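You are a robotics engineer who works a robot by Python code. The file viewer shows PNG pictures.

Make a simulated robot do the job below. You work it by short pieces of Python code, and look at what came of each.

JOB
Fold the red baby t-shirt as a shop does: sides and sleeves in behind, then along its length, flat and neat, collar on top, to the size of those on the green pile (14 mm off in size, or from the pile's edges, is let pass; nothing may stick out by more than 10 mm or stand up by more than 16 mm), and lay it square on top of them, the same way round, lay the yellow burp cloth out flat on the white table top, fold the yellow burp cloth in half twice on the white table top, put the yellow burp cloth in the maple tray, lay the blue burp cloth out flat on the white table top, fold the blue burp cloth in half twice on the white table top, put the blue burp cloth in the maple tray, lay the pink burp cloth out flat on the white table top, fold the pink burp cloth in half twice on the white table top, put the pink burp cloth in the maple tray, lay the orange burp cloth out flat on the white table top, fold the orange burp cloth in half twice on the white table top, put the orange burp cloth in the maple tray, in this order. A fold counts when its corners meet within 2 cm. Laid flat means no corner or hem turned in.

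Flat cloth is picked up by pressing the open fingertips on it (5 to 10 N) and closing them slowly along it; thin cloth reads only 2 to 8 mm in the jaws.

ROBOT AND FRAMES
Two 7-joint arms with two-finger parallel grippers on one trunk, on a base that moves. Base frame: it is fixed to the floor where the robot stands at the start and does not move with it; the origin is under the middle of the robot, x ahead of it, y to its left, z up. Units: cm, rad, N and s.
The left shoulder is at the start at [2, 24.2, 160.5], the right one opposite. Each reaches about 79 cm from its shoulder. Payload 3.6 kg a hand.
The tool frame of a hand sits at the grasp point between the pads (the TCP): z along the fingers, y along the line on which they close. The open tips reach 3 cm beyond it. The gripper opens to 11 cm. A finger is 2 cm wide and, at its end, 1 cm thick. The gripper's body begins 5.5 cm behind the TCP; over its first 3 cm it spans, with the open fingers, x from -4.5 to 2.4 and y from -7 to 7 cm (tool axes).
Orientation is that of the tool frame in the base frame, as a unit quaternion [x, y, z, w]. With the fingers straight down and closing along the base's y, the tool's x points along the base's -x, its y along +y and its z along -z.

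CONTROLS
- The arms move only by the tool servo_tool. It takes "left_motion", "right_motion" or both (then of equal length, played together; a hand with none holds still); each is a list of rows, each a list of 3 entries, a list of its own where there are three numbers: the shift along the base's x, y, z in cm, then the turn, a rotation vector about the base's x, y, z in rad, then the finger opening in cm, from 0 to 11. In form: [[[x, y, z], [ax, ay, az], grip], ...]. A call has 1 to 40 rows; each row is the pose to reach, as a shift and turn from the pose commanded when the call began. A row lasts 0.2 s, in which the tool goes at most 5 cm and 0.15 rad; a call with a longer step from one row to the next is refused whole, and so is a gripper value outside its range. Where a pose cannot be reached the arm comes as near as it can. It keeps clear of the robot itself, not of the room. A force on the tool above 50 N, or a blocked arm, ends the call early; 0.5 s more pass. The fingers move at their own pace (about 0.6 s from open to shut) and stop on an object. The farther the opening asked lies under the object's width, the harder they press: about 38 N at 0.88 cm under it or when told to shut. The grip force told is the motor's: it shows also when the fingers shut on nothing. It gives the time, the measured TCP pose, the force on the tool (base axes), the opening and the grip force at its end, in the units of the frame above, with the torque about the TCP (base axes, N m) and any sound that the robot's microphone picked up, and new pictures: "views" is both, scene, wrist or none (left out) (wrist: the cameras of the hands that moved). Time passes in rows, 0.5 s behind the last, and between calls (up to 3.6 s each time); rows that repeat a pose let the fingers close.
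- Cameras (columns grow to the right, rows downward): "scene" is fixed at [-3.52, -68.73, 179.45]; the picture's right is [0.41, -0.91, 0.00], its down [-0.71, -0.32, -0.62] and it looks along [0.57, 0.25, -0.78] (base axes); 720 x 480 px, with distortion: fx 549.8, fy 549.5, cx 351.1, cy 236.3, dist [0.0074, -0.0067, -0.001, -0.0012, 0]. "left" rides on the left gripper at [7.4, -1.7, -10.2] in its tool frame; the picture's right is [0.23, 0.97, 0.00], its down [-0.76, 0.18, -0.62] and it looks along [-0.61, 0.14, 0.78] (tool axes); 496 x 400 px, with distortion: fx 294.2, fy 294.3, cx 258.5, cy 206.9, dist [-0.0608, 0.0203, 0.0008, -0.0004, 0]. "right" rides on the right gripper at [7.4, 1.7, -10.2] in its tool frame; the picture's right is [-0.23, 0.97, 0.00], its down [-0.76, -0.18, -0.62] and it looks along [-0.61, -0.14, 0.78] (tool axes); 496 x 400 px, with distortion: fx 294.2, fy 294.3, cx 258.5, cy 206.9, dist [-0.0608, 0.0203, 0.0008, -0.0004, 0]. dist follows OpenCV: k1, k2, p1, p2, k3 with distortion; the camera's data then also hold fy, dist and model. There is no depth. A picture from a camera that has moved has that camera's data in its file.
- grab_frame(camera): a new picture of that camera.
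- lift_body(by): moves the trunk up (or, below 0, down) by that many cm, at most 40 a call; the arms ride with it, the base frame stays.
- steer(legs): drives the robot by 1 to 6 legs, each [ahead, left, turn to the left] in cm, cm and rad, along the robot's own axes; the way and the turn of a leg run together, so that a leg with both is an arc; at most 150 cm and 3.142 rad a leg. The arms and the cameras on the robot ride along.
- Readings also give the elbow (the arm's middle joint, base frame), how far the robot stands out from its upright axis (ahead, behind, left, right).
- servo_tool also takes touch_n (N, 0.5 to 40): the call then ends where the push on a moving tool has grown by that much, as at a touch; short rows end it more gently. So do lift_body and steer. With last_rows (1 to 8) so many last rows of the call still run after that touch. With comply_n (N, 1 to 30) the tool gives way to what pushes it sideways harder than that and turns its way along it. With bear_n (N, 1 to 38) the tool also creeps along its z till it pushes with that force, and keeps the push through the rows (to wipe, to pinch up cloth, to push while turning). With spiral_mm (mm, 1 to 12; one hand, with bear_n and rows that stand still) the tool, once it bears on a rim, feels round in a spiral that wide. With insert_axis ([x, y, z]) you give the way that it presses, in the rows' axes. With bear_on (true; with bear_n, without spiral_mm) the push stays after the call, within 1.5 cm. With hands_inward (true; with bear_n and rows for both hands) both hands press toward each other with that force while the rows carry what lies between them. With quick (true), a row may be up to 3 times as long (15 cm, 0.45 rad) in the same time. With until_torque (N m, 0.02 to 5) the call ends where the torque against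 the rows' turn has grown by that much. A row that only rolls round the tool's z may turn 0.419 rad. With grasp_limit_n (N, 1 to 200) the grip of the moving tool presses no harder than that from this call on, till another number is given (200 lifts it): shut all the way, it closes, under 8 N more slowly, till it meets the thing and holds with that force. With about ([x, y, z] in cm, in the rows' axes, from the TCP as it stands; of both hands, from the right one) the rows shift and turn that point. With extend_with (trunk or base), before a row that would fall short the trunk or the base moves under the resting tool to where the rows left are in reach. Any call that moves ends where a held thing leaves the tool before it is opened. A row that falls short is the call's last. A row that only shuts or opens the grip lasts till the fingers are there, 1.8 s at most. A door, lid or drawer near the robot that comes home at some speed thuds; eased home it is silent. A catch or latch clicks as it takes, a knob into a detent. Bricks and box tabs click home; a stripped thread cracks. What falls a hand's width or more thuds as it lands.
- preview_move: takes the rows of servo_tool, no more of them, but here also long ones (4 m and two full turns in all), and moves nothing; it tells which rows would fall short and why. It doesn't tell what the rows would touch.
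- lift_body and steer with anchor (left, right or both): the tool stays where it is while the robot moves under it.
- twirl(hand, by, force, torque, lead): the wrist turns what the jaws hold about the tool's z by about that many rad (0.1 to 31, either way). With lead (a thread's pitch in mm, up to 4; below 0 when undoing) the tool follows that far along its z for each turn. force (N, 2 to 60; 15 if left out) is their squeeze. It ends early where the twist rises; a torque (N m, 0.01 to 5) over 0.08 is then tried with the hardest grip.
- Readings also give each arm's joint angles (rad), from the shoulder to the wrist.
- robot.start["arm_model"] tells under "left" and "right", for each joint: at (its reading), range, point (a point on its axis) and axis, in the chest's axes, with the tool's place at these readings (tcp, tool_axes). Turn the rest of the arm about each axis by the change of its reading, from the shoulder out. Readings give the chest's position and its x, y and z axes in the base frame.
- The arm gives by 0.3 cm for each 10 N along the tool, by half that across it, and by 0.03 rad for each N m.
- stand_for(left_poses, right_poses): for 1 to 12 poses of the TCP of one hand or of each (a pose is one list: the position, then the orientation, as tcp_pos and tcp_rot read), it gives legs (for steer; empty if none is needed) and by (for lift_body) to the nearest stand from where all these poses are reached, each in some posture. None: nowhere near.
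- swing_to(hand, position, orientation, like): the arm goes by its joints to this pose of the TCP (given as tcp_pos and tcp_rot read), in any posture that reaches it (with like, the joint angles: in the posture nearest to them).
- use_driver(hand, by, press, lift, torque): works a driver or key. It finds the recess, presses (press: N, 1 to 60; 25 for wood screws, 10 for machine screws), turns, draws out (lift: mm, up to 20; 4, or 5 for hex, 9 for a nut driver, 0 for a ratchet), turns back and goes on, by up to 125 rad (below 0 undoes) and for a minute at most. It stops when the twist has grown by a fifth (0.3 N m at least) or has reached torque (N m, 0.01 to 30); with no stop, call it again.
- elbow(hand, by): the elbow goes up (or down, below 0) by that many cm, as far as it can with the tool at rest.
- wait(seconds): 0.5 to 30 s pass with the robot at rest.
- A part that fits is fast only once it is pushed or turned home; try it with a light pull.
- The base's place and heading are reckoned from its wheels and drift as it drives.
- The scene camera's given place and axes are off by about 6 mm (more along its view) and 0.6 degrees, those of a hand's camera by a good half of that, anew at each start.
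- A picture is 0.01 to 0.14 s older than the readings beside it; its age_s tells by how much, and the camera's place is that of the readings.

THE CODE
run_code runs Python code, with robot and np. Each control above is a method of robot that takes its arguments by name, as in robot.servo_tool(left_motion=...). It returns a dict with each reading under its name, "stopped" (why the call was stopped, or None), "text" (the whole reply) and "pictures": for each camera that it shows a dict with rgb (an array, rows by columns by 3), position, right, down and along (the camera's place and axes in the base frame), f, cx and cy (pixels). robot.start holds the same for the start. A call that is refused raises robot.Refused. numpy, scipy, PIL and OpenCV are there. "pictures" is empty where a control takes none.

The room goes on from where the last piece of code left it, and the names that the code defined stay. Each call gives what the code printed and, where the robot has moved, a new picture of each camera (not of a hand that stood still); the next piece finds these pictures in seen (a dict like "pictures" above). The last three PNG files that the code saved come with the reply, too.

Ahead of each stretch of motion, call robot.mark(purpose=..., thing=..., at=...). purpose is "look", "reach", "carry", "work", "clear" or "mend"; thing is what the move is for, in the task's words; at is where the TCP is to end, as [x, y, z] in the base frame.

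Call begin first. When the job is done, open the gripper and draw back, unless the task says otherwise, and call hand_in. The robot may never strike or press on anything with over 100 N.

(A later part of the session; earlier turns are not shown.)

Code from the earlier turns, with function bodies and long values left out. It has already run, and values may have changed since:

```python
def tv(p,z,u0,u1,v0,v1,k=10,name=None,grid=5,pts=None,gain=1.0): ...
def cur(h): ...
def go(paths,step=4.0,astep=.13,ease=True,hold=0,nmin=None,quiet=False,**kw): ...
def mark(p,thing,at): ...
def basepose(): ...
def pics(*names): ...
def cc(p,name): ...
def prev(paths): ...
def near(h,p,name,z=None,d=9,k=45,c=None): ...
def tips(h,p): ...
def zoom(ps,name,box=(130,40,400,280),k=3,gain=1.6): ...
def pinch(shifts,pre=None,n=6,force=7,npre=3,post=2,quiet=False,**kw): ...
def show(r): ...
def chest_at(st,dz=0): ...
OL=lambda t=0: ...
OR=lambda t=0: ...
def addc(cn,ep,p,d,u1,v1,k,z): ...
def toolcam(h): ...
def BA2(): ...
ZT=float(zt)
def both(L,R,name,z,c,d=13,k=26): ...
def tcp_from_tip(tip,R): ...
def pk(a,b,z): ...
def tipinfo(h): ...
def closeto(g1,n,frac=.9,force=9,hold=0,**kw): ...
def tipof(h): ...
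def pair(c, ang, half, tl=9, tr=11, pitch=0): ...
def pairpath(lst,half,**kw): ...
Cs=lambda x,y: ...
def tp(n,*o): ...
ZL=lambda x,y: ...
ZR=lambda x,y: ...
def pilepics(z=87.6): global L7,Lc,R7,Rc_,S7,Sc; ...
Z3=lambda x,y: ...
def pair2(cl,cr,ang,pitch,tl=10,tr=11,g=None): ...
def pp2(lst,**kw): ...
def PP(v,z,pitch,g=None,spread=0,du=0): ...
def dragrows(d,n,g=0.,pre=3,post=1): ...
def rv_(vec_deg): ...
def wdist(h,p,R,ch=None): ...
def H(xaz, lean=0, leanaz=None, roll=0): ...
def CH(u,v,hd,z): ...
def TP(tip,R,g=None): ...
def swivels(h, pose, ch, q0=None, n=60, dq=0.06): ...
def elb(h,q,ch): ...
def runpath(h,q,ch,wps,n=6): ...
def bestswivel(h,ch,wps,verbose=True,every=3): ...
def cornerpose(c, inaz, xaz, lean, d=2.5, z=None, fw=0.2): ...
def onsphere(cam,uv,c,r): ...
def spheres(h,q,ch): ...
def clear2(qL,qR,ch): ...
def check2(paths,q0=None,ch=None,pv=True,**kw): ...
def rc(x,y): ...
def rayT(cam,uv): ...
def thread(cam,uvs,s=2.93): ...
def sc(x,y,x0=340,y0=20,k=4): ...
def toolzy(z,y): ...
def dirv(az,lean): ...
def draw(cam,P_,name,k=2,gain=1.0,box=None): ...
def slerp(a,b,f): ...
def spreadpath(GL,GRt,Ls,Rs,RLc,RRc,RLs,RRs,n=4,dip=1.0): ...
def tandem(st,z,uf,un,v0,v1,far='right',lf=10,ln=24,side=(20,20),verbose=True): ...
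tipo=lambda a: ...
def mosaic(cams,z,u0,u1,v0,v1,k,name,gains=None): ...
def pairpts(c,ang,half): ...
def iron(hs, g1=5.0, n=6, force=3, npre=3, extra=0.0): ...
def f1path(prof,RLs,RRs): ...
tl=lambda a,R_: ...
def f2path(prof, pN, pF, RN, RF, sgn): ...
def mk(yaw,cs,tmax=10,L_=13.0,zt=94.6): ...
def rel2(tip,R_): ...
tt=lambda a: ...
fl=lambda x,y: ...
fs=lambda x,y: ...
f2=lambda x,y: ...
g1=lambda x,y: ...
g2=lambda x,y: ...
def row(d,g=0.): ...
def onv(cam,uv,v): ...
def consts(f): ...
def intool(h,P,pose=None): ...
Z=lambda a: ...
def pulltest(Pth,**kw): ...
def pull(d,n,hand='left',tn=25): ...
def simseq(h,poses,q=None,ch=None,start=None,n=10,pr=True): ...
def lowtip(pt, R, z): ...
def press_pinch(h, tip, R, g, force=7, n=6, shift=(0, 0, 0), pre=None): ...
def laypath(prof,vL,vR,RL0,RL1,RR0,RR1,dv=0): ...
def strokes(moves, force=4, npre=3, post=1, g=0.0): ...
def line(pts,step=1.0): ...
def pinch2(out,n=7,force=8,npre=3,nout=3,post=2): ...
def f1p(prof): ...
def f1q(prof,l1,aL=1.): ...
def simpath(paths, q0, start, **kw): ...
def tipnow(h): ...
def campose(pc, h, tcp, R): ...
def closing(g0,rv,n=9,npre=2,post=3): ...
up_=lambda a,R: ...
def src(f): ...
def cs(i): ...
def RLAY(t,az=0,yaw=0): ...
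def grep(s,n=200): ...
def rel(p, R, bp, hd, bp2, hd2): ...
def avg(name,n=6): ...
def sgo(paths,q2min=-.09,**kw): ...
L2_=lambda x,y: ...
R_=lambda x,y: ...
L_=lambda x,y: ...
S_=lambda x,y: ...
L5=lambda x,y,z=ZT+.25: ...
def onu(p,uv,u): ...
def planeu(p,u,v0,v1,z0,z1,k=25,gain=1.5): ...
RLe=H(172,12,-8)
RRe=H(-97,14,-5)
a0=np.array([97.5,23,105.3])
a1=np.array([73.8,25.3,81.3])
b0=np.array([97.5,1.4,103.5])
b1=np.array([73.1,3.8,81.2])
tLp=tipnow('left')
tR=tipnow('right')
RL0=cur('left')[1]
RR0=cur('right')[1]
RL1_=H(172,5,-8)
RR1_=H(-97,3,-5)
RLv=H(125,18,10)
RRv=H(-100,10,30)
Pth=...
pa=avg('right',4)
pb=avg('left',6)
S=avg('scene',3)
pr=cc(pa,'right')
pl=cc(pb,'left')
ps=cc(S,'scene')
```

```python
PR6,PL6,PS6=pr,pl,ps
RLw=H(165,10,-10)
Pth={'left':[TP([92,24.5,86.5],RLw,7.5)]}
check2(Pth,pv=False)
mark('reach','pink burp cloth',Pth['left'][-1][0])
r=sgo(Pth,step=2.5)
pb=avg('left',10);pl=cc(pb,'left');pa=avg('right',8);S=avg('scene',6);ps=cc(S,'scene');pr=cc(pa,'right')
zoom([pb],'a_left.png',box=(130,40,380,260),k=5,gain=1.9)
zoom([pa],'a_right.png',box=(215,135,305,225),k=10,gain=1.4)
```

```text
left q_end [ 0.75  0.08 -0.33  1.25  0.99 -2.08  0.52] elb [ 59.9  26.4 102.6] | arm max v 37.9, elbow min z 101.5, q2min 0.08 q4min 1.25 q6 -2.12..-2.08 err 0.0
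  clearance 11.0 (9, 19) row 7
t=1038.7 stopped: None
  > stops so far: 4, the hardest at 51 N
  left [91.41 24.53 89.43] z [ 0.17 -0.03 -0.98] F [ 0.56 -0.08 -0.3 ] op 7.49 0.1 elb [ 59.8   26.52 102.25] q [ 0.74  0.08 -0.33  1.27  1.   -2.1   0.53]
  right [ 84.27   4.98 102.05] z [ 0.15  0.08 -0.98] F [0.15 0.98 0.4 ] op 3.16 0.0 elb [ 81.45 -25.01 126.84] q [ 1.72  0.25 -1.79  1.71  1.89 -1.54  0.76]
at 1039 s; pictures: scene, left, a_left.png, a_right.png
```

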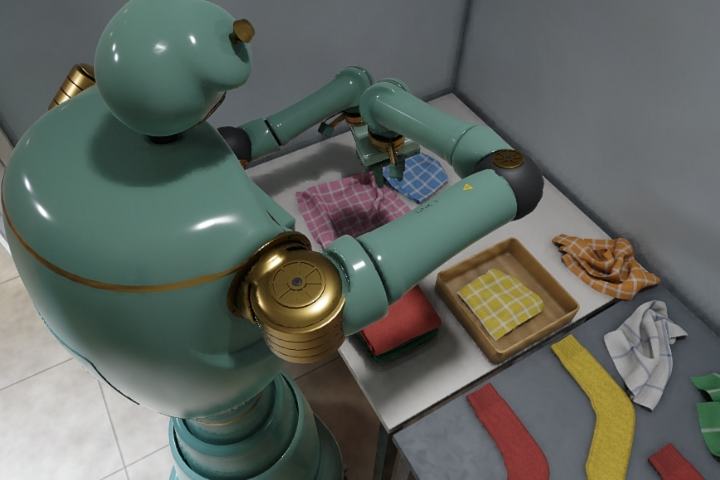

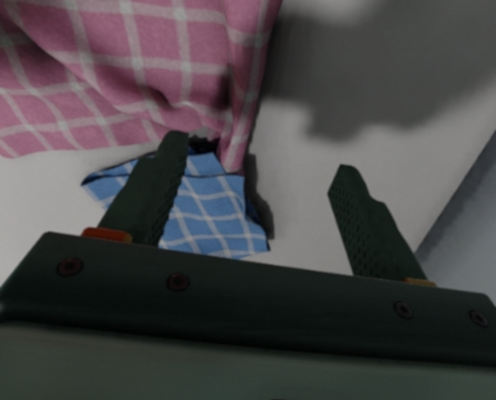

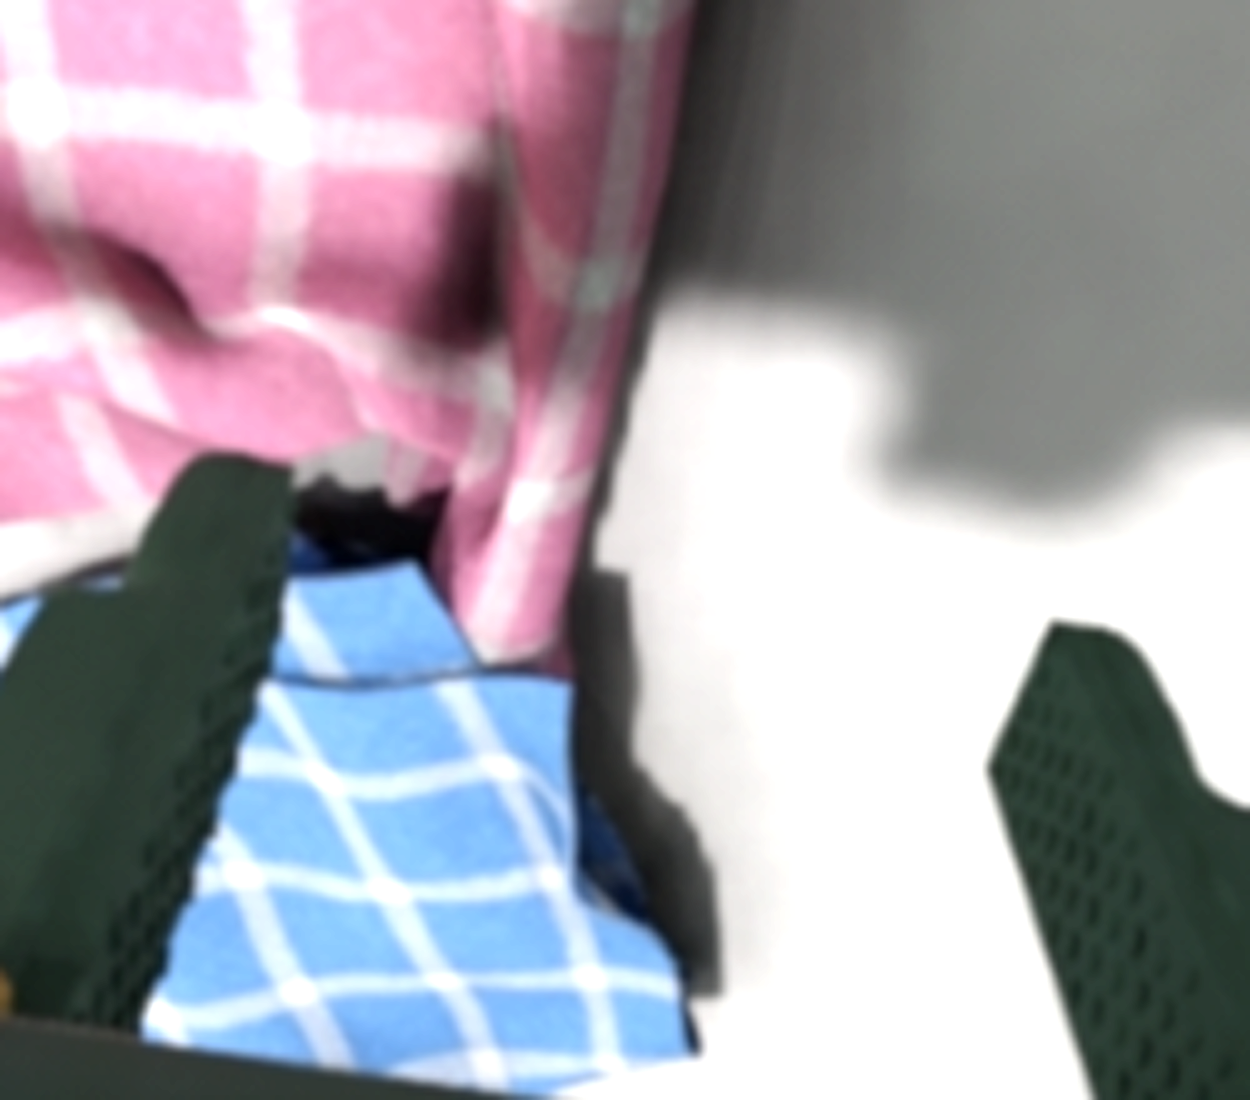

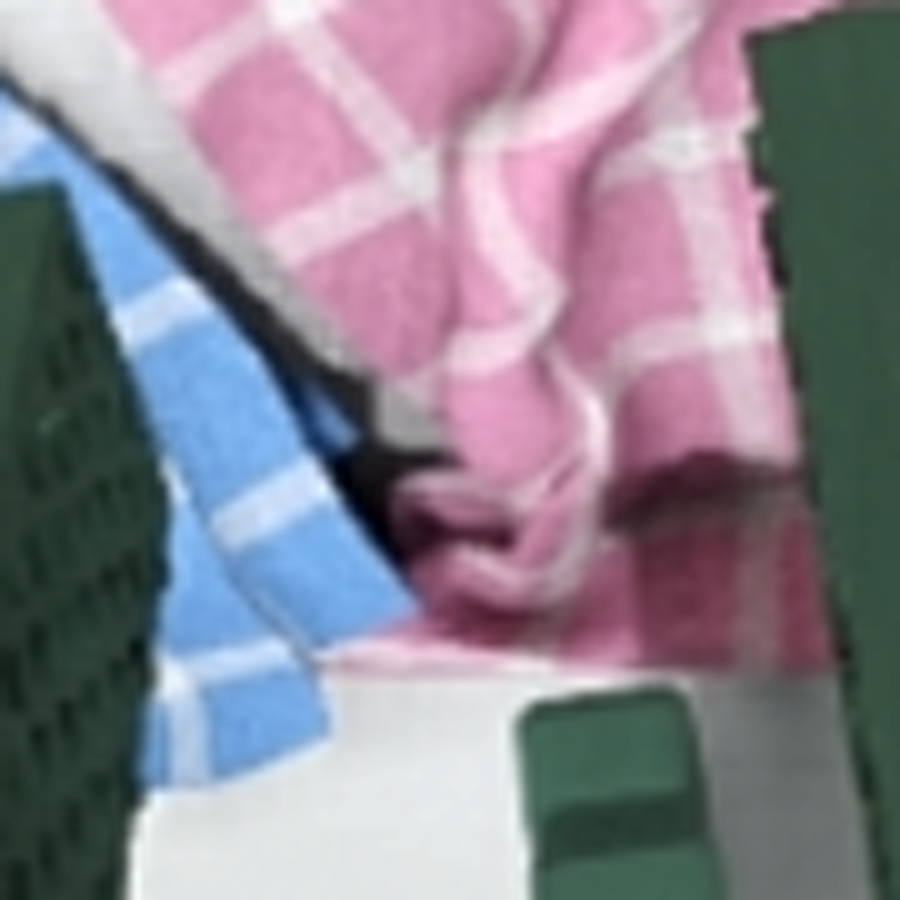

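```python
L_=lambda x,y:(pl,(130+x/5,40+y/5));R_=lambda x,y:(pr,(215+x/10,135+y/10))
a=tp('blue top corner',L_(573,683),R_(330,735));b=tp('blue 2nd corner',L_(417,563),R_(420,608));print(np.linalg.norm(a-b))
tp('ridge end',L_(500,655),R_(320,660));tp('ridge row8',L_(535,500),R_(560,668));tp('nub',L_(400,500),R_(395,490));tp('dark blue',L_(310,545),R_(345,435))
tp('row8 col2',L_(490,390),R_(535,585));tp('row7 col3',L_(280,135),R_(725,330))
zoom([S],'a_scene.png',box=(345,140,455,215),k=10,gain=1.4)
mosaic([pl,pr],ZT+1.2,86,112,10,30,36,'m.png',gains=[1.8,1.3])
```

```text
blue top corner [95.94 23.02 82.93] [0.07, 0.07]
blue 2nd corner [93.75 21.13 82.95] [0.06, 0.06]
2.897644569847491
ridge end [95.69 21.98 82.55] [0.05, 0.05]
ridge row8 [92.51 22.74 83.07] [0.12, 0.12]
nub [94.13 20.61 81.01] [0.07, 0.07]
dark blue [94.37 19.3  81.41] [0.1, 0.1]
row8 col2 [92.39 22.18 81.61] [0.35, 0.35]
row7 col3 [89.15 19.82 80.46] [0.02, 0.02]
at 1039 s; pictures: a_scene.png, m.png
```

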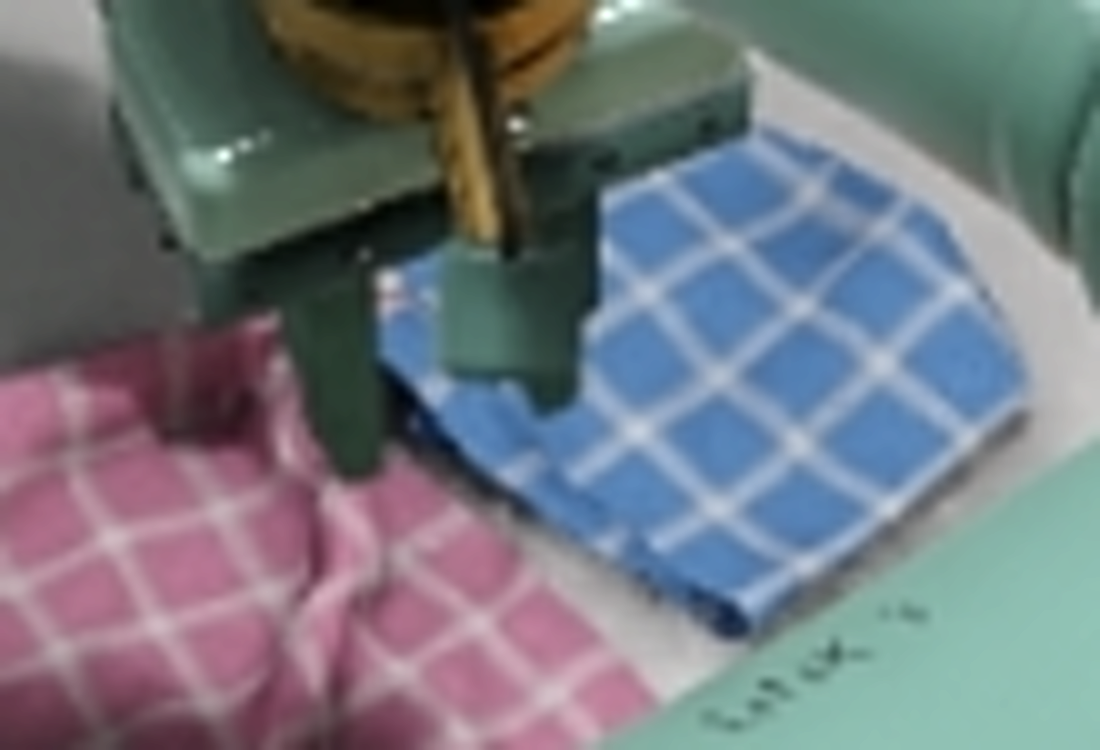

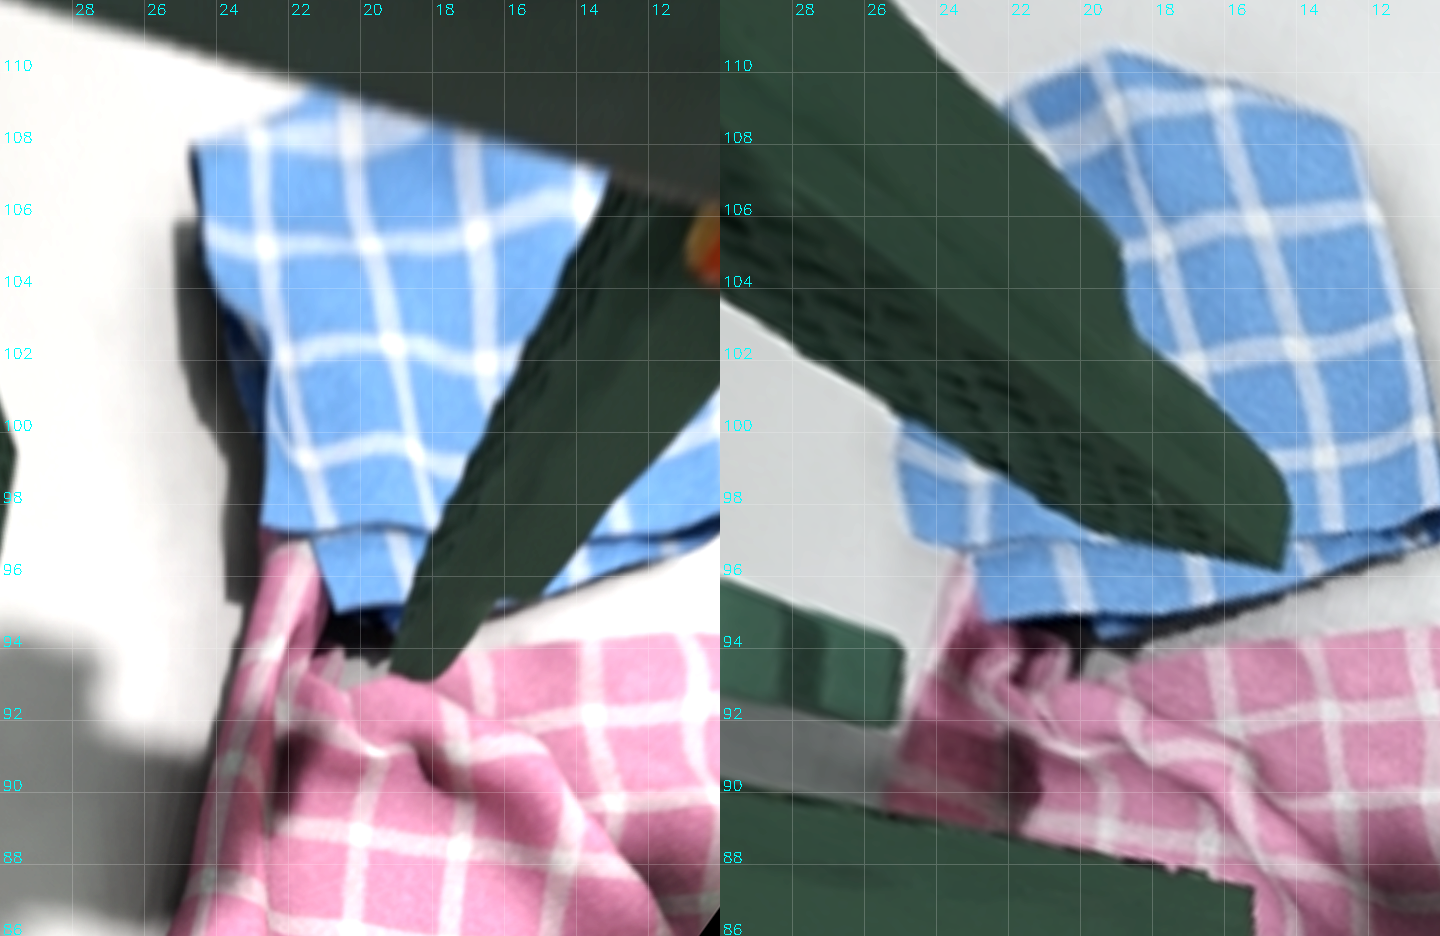

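```python
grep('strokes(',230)
print(cur('right'),basepose())
```

```text
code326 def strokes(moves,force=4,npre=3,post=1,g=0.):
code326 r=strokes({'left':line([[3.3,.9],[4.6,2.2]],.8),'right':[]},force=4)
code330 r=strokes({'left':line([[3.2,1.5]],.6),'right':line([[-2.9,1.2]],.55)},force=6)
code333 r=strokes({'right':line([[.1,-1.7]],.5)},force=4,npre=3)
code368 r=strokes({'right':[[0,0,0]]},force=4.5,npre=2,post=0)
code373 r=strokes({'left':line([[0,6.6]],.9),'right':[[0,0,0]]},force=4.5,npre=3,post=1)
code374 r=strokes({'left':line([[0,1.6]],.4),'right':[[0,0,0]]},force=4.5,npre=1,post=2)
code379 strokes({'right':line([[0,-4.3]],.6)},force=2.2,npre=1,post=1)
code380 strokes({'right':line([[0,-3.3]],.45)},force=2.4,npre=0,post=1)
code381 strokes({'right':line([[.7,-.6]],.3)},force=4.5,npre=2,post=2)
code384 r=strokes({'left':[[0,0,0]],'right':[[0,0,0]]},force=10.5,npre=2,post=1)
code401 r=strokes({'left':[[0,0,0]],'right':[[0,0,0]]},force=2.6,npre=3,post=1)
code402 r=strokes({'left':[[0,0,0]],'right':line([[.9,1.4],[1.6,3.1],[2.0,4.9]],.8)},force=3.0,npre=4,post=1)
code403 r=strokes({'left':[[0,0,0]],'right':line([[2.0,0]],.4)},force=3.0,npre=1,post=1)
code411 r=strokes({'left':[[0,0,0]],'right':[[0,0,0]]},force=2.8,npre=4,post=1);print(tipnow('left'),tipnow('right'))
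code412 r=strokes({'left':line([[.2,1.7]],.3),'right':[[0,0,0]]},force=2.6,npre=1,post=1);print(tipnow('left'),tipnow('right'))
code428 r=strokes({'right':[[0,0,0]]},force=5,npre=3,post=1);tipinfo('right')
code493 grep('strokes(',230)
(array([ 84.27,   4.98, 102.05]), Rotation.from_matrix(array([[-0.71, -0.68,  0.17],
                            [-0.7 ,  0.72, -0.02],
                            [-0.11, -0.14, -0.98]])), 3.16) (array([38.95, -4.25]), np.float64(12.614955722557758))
at 1039 s; pictures: none, as the robot has not moved
```

```python
RPN=H(-140,-24);RSL=H(184,24,4)
pP=lowtip([92.5,8],RPN,ZT+.25);pS=lowtip([99.6,19.3],RSL,ZT+1.0)
Pth={'left':[TP(pS+[-3,2,5],RSL,4),TP(pS+[-.6,0,2.8],RSL,4),TP(pS+[0,0,.6],RSL,4)],'right':[TP(pP+[-4,-2,9],slerp(cur('right')[1],RPN,.7),1.5),TP(pP+[-.8,-.6,2.8],RPN,0),TP(pP+[0,0,.2],RPN,0)]}
q=check2(Pth,step=2.6)
simseq('left',[TP(pS+[0,8,0],RSL)],q=q['left']);
```

```text
10 rows: every row is in reach
  left q_end [ 0.87 -0.05 -0.49  0.84  0.58 -1.36  0.64] elb [ 63.1  22.6 105.1] | arm max v 32.3, elbow min z 102.4, q2min -0.05 q4min 0.84 q6 -2.05..-1.36 err 0.0
  right q_end [ 1.28  0.14 -1.83  1.19  1.23 -1.    1.13] elb [ 78.5 -22.2 113.2] | arm max v 13.5, elbow min z 113.2, q2min 0.14 q4min 1.19 q6 -1.51..-1.00 err 0.0
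  clearance 0.7 (24, 19) row 9
   l [99.3 27.3 84.1] q [ 0.9   0.07 -0.44  0.77  0.67 -1.29  0.47] elb [ 63.  26. 106.] maxv 34.7 marg 0.37 q4min 0.77 err 0.0
at 1039 s; pictures: scene
```

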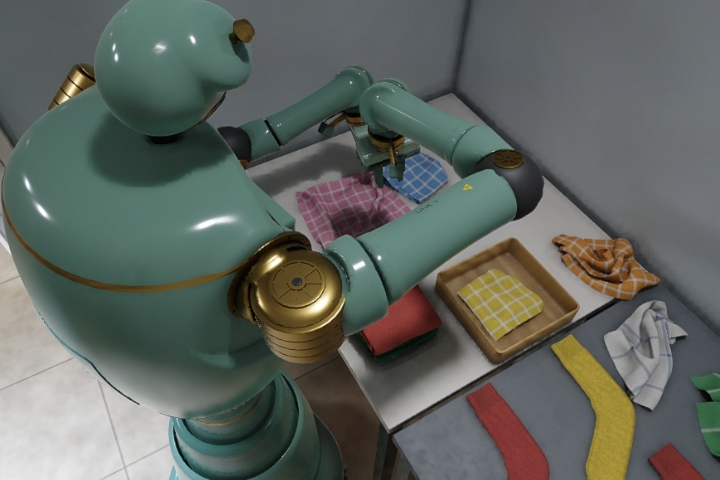

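```python
pP=lowtip([92.5,6.2],RPN,ZT+.25)
Pth['right']=[TP(pP+[-4,-1.5,9],slerp(cur('right')[1],RPN,.7),1.5),TP(pP+[-.8,-.6,2.8],RPN,0),TP(pP+[0,0,.1],RPN,0)]
mark('work','pink burp cloth',Pth['left'][-1][0])
r=sgo(Pth,step=2.6,cmin=1.5,quiet=True)
r=strokes({'left':[[0,0,0]],'right':[[0,0,0]]},force=3,npre=4,post=1);tipinfo('left');tipinfo('right')
P=pics('left','right','scene');zoom(P[:2],'b.png',box=(60,0,460,280),k=2.4,gain=1.7);Pb=P
```

```text
t=1042.5 stopped: None
  > stops so far: 4, the hardest at 51 N
  left [99.45 19.39 84.01] z [ 0.4   0.03 -0.92] F [-0.9  -0.29  0.5 ] op 4.03 0.1 elb [ 63.27  22.26 105.31] q [ 0.88 -0.05 -0.48  0.79  0.57 -1.33  0.62]
  right [92.49  5.81 83.36] z [ 0.31  0.27 -0.91] F [-0.97 -1.21  2.4 ] op 0.0 29.1 elb [ 78.84 -24.34 112.81] q [ 1.26  0.21 -1.8   1.25  1.19 -1.    1.13]
left pad low edges [[99.6, 21.43, 80.87], [101.43, 21.56, 81.67], [99.89, 17.41, 80.86], [101.72, 17.54, 81.66]]
right pad low edges [[92.73, 6.04, 80.21], [94.13, 7.2, 81.04], [92.73, 6.04, 80.21], [94.13, 7.2, 81.04]]
at 1042 s; pictures: scene, right, left, b.png
```

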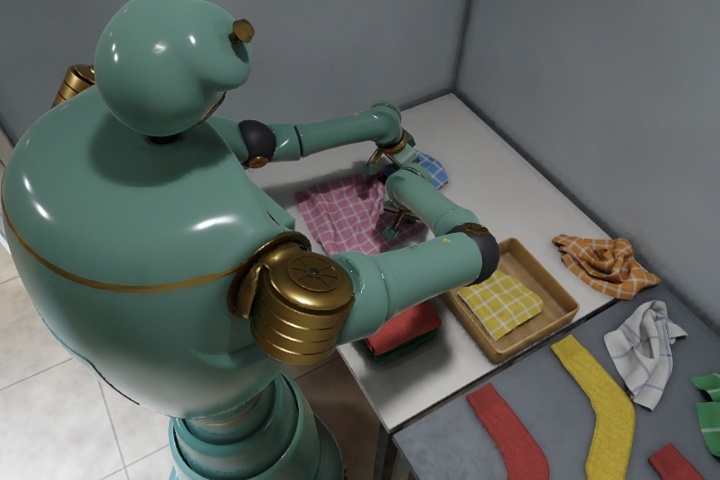

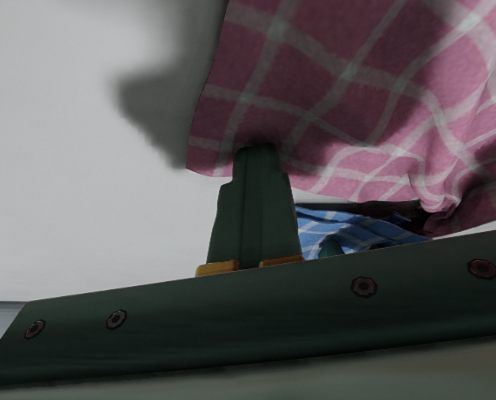

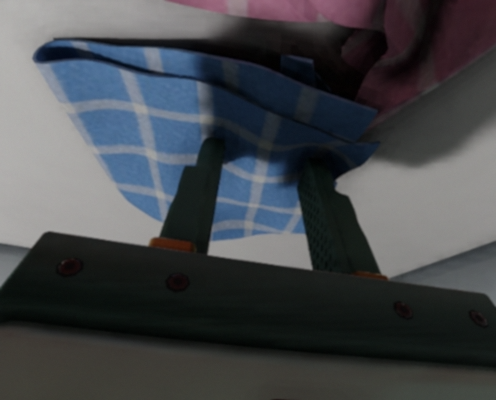

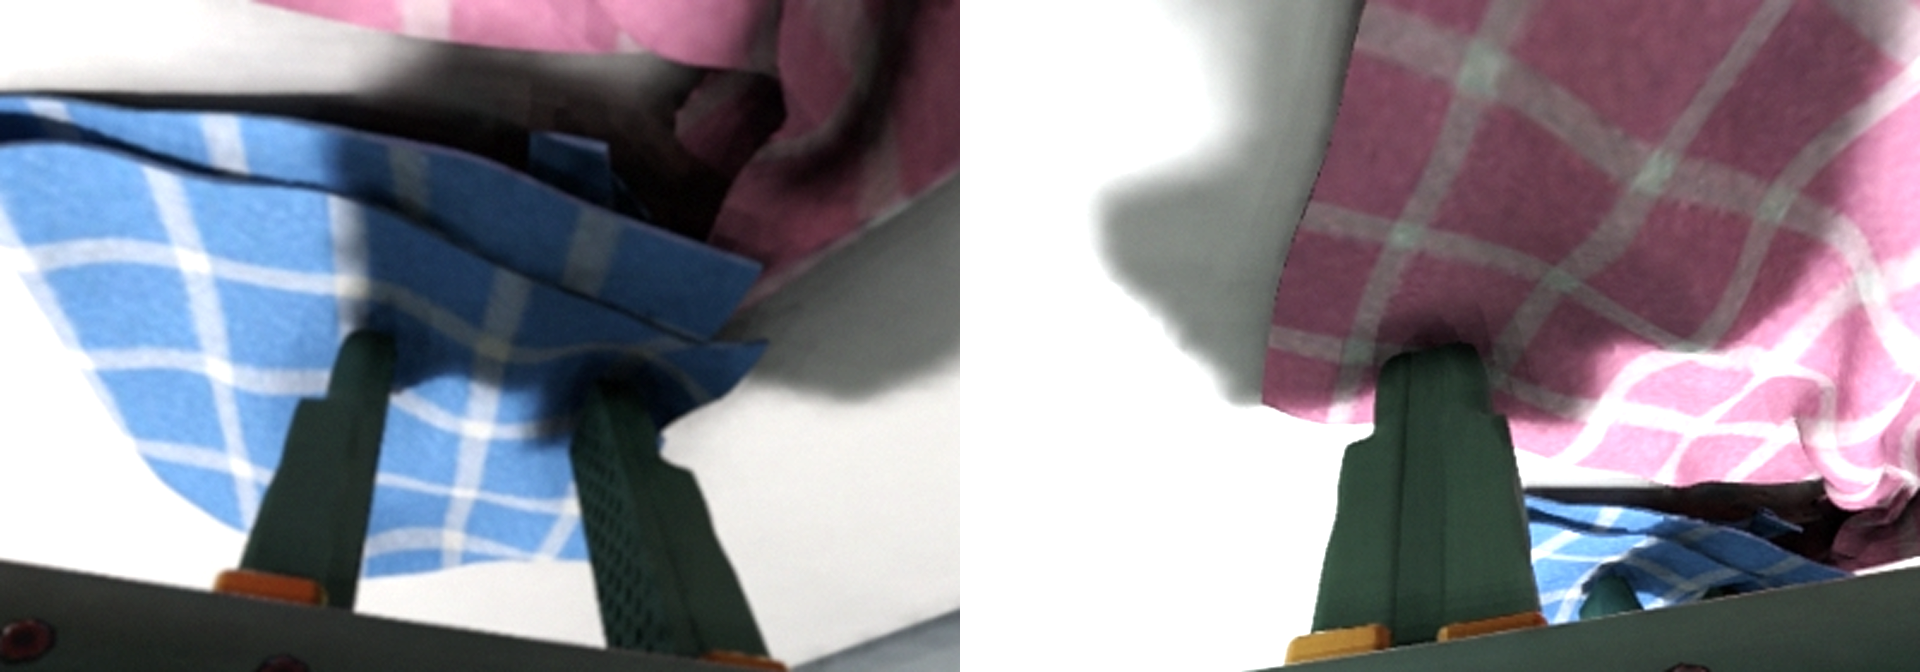

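```python
go({'left':[TP(tipnow('left')+[0,0,-.25],RSL,4)]},quiet=True,step=.3)
r=strokes({'left':line([[0,2.5]],.5),'right':[[0,0,0]]},force=3.2,npre=3,post=1);tipinfo('left')
P=pics('left','right','scene');zoom([Pb[0],P[0]],'b.png',box=(20,0,460,280),k=2.2,gain=1.9);zoom([Pb[1],P[1]],'a.png',box=(160,60,496,280),k=2.6,gain=1.5)
```

```text
t=1045.5 stopped: None
  > stops so far: 4, the hardest at 51 N
  left [99.73 21.72 83.55] z [ 0.41  0.02 -0.91] F [-0.64  0.02  3.4 ] op 4.04 0.2 elb [ 63.25  23.64 105.44] q [ 0.89 -0.02 -0.47  0.75  0.59 -1.28  0.56]
  right [92.5   5.8  83.36] z [ 0.31  0.27 -0.91] F [-0.04 -0.28  3.2 ] op 0.0 29.4 elb [ 78.84 -24.34 112.81] q [ 1.26  0.21 -1.8   1.25  1.19 -1.    1.13]
left pad low edges [[99.91, 23.75, 80.39], [101.73, 23.88, 81.22], [100.19, 19.72, 80.41], [102.01, 19.85, 81.23]]
at 1045 s; pictures: scene, left, b.png, a.png
```

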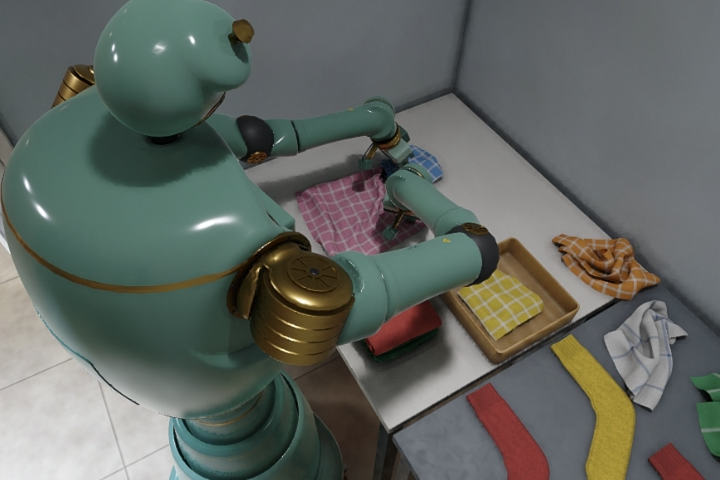

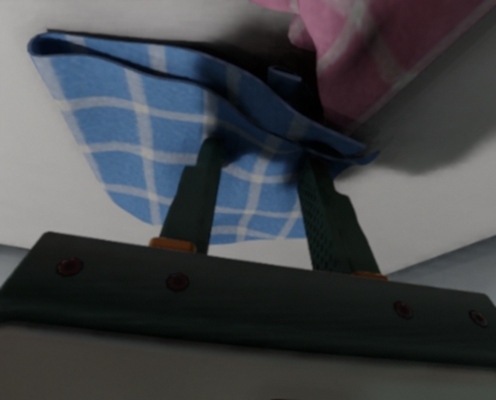

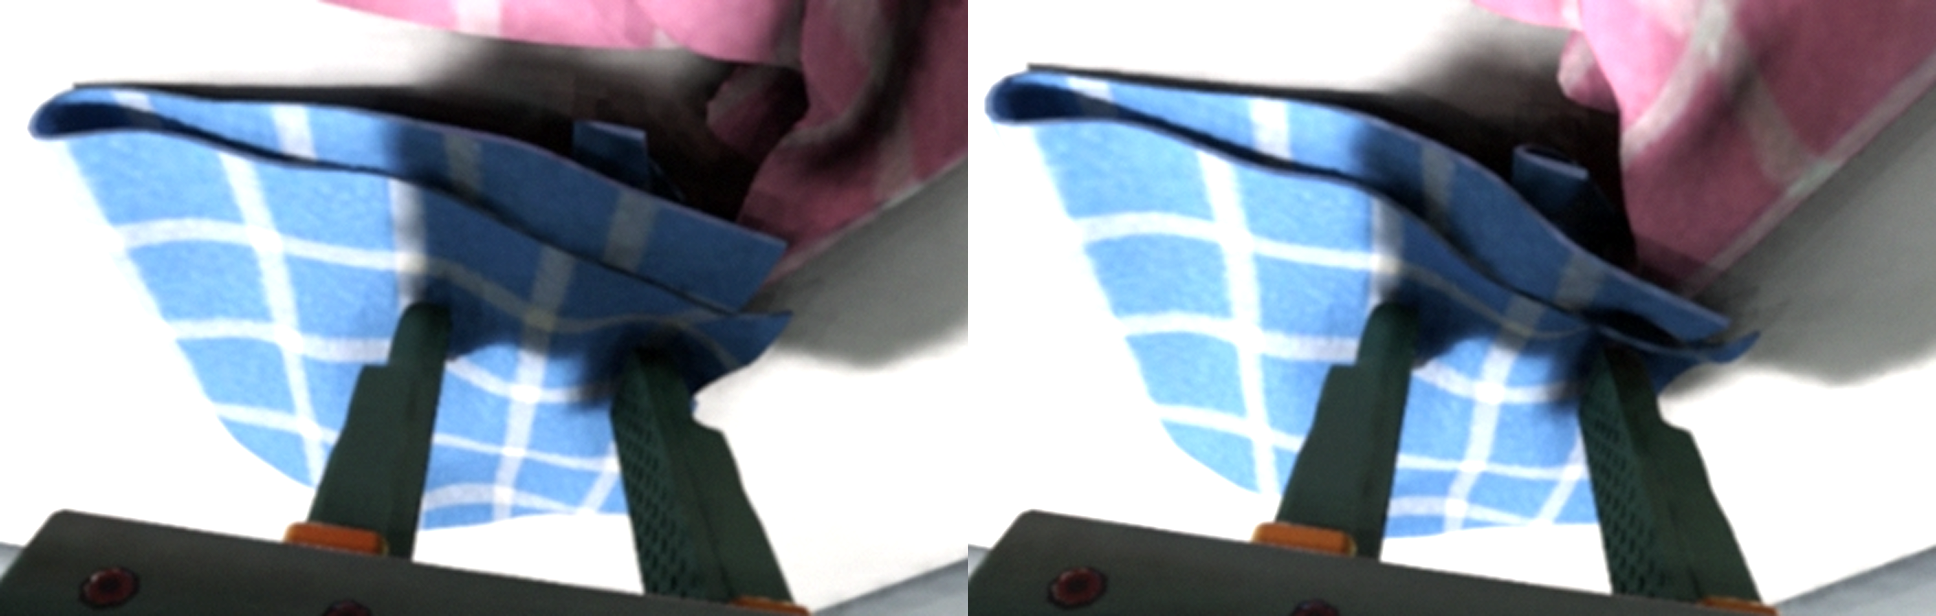

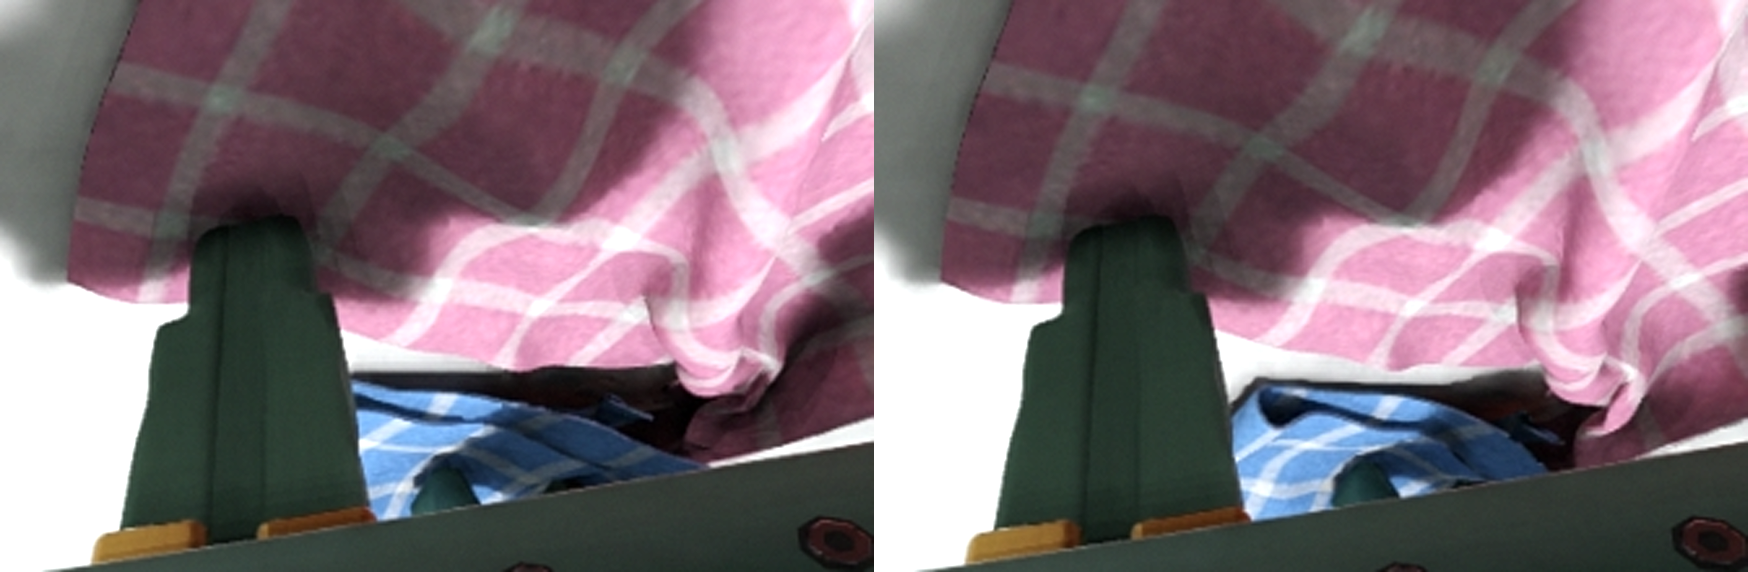

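```python
Pb=P
r=strokes({'left':line([[-.2,3.0]],.5),'right':[[0,0,0]]},force=3.2,npre=0,post=1);tipinfo('left')
P=pics('left','right','scene');zoom([Pb[0],P[0]],'b.png',box=(20,0,460,280),k=2.2,gain=1.9);zoom([Pb[1],P[1]],'a.png',box=(160,60,496,280),k=2.6,gain=1.5)
zoom([P[2]],'c.png',box=(290,130,460,260),k=6,gain=1.4)
```

```text
t=1047.3 stopped: None
  > stops so far: 4, the hardest at 51 N
  left [99.66 24.69 83.65] z [ 0.41  0.02 -0.91] F [-1.15 -0.97  3.2 ] op 4.04 0.3 elb [ 63.19  25.05 105.87] q [ 0.9   0.02 -0.44  0.75  0.63 -1.27  0.49]
  right [92.49  5.79 83.36] z [ 0.31  0.27 -0.91] F [-0.02 -0.14  2.8 ] op 0.0 29.6 elb [ 78.84 -24.34 112.81] q [ 1.26  0.21 -1.8   1.25  1.19 -1.    1.13]
left pad low edges [[99.84, 26.71, 80.49], [101.66, 26.84, 81.32], [100.12, 22.68, 80.51], [101.94, 22.81, 81.33]]
at 1047 s; pictures: scene, left, b.png, a.png, c.png
```

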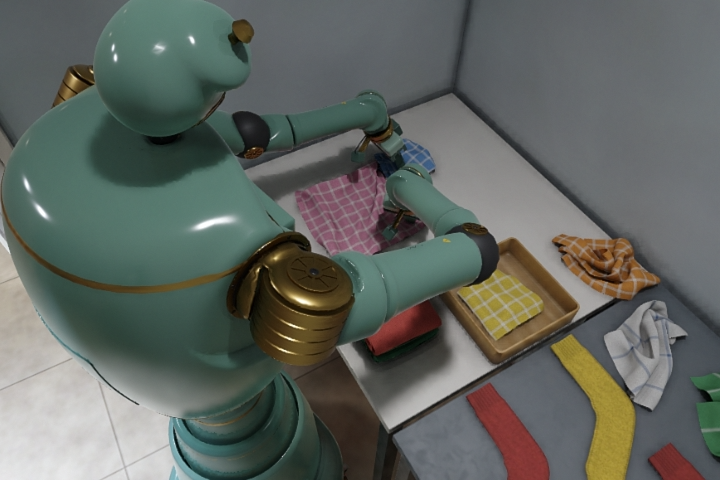

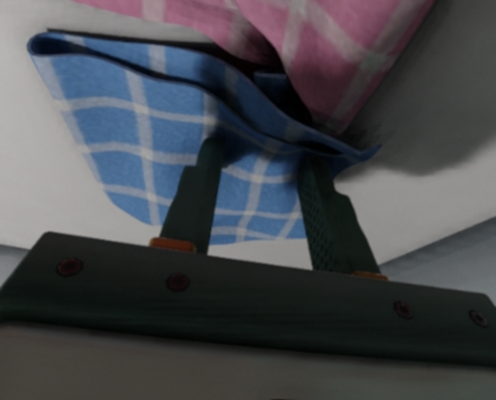

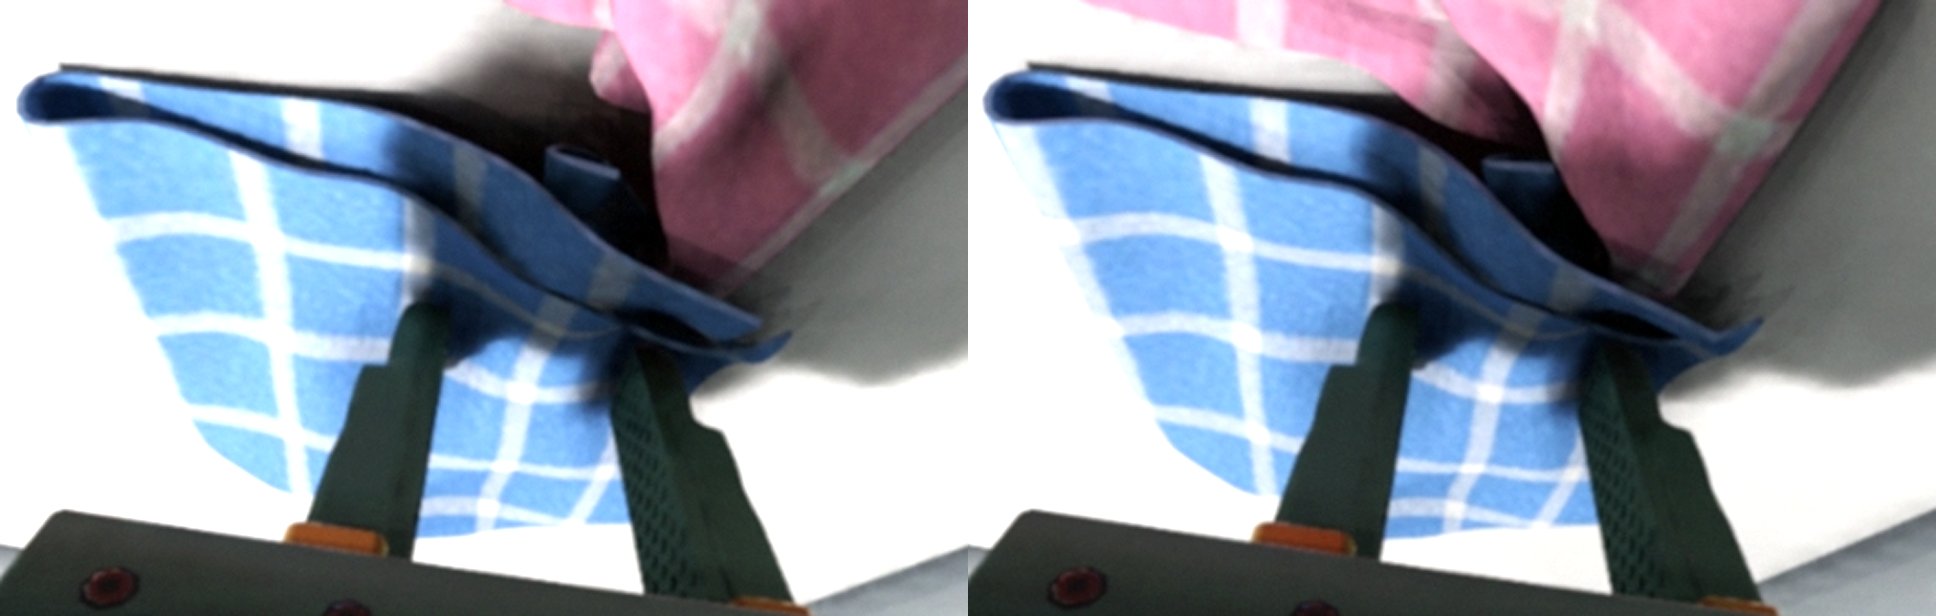

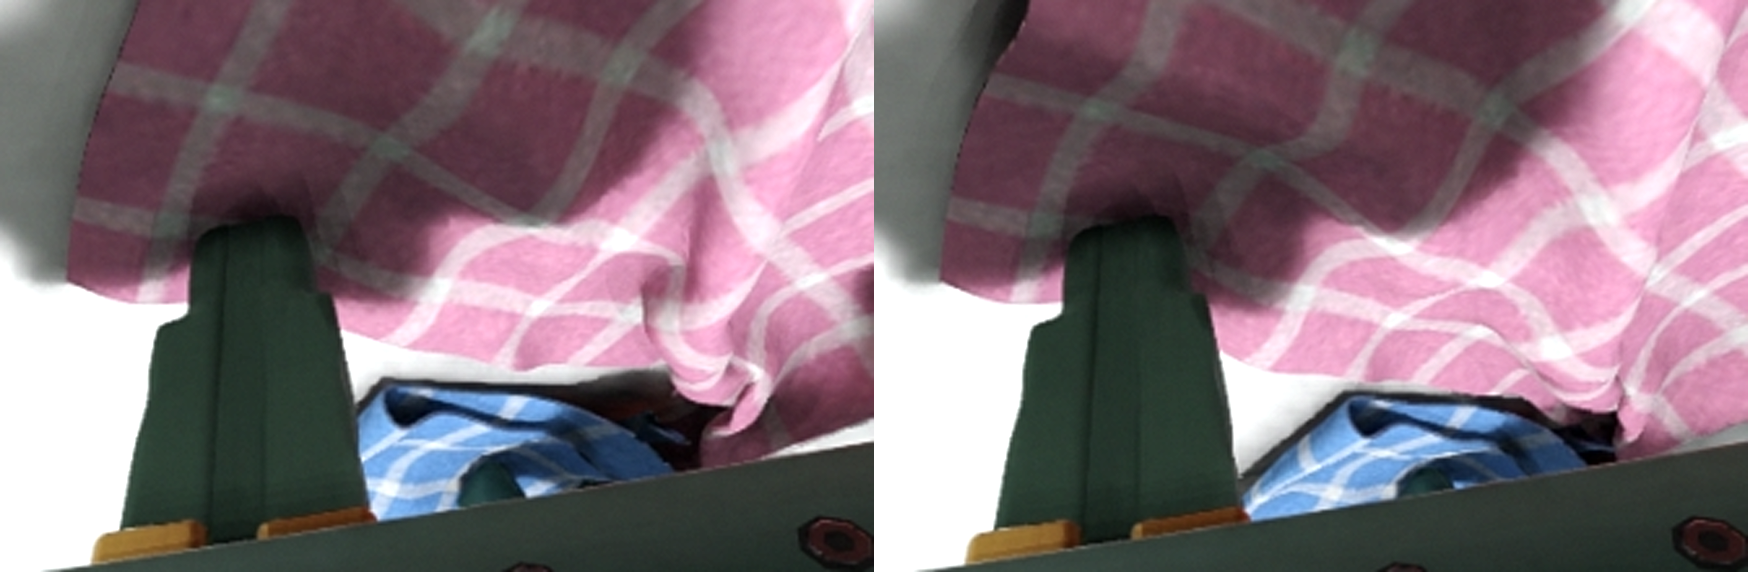

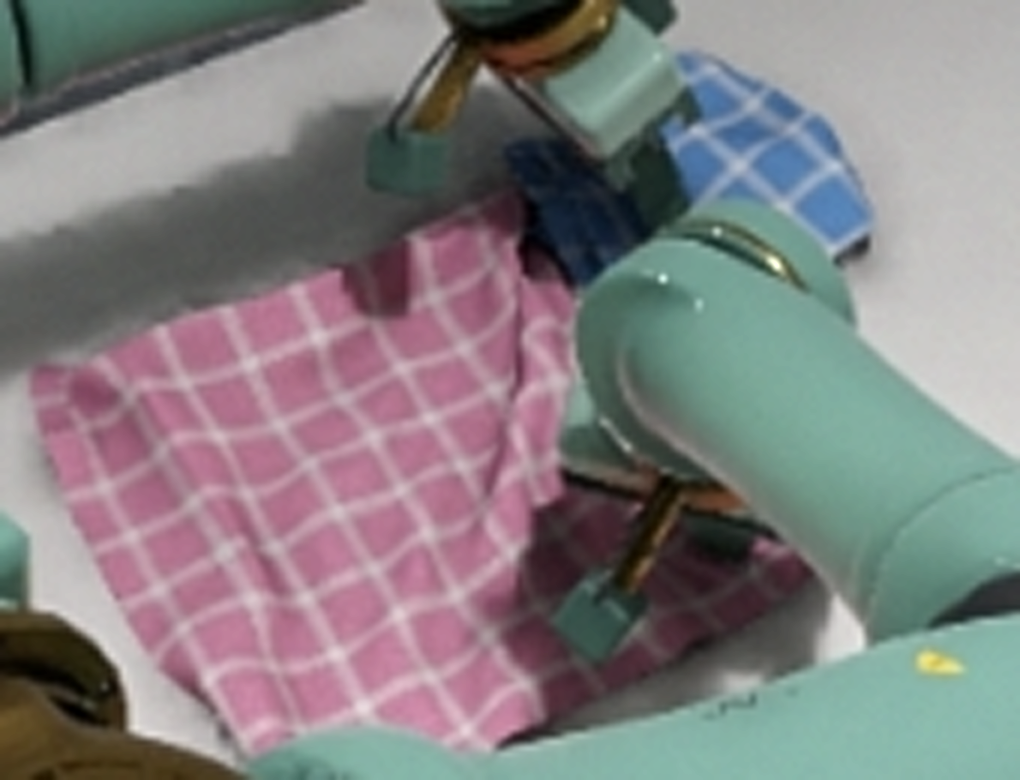

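```python
Pb=P
r=strokes({'left':line([[-1.0,2.2]],.45),'right':[[0,0,0]]},force=3.2,npre=0,post=1);tipinfo('left')
P=pics('left','right','scene');zoom([Pb[0],P[0]],'b.png',box=(20,0,460,280),k=2.2,gain=1.9);zoom([Pb[1],P[1]],'a.png',box=(160,60,496,280),k=2.6,gain=1.5)
tv(cc(P[2],'scene'),ZT+.3,66,114,-2,38,22,'c.png',grid=2,gain=1.4);
```

```text
t=1048.9 stopped: None
  > stops so far: 4, the hardest at 51 N
  left [98.79 26.94 83.59] z [ 0.41  0.02 -0.91] F [ 1.14 -2.39  4.3 ] op 4.04 1.1 elb [ 62.31  26.52 104.99] q [ 0.86  0.07 -0.42  0.81  0.66 -1.3   0.47]
  right [92.49  5.8  83.36] z [ 0.31  0.27 -0.91] F [0.06 0.42 3.5 ] op 0.0 29.6 elb [ 78.84 -24.34 112.81] q [ 1.26  0.21 -1.8   1.25  1.19 -1.    1.13]
left pad low edges [[98.98, 28.96, 80.43], [100.79, 29.09, 81.26], [99.26, 24.93, 80.46], [101.07, 25.06, 81.28]]
at 1049 s; pictures: scene, left, b.png, a.png, c.png
```

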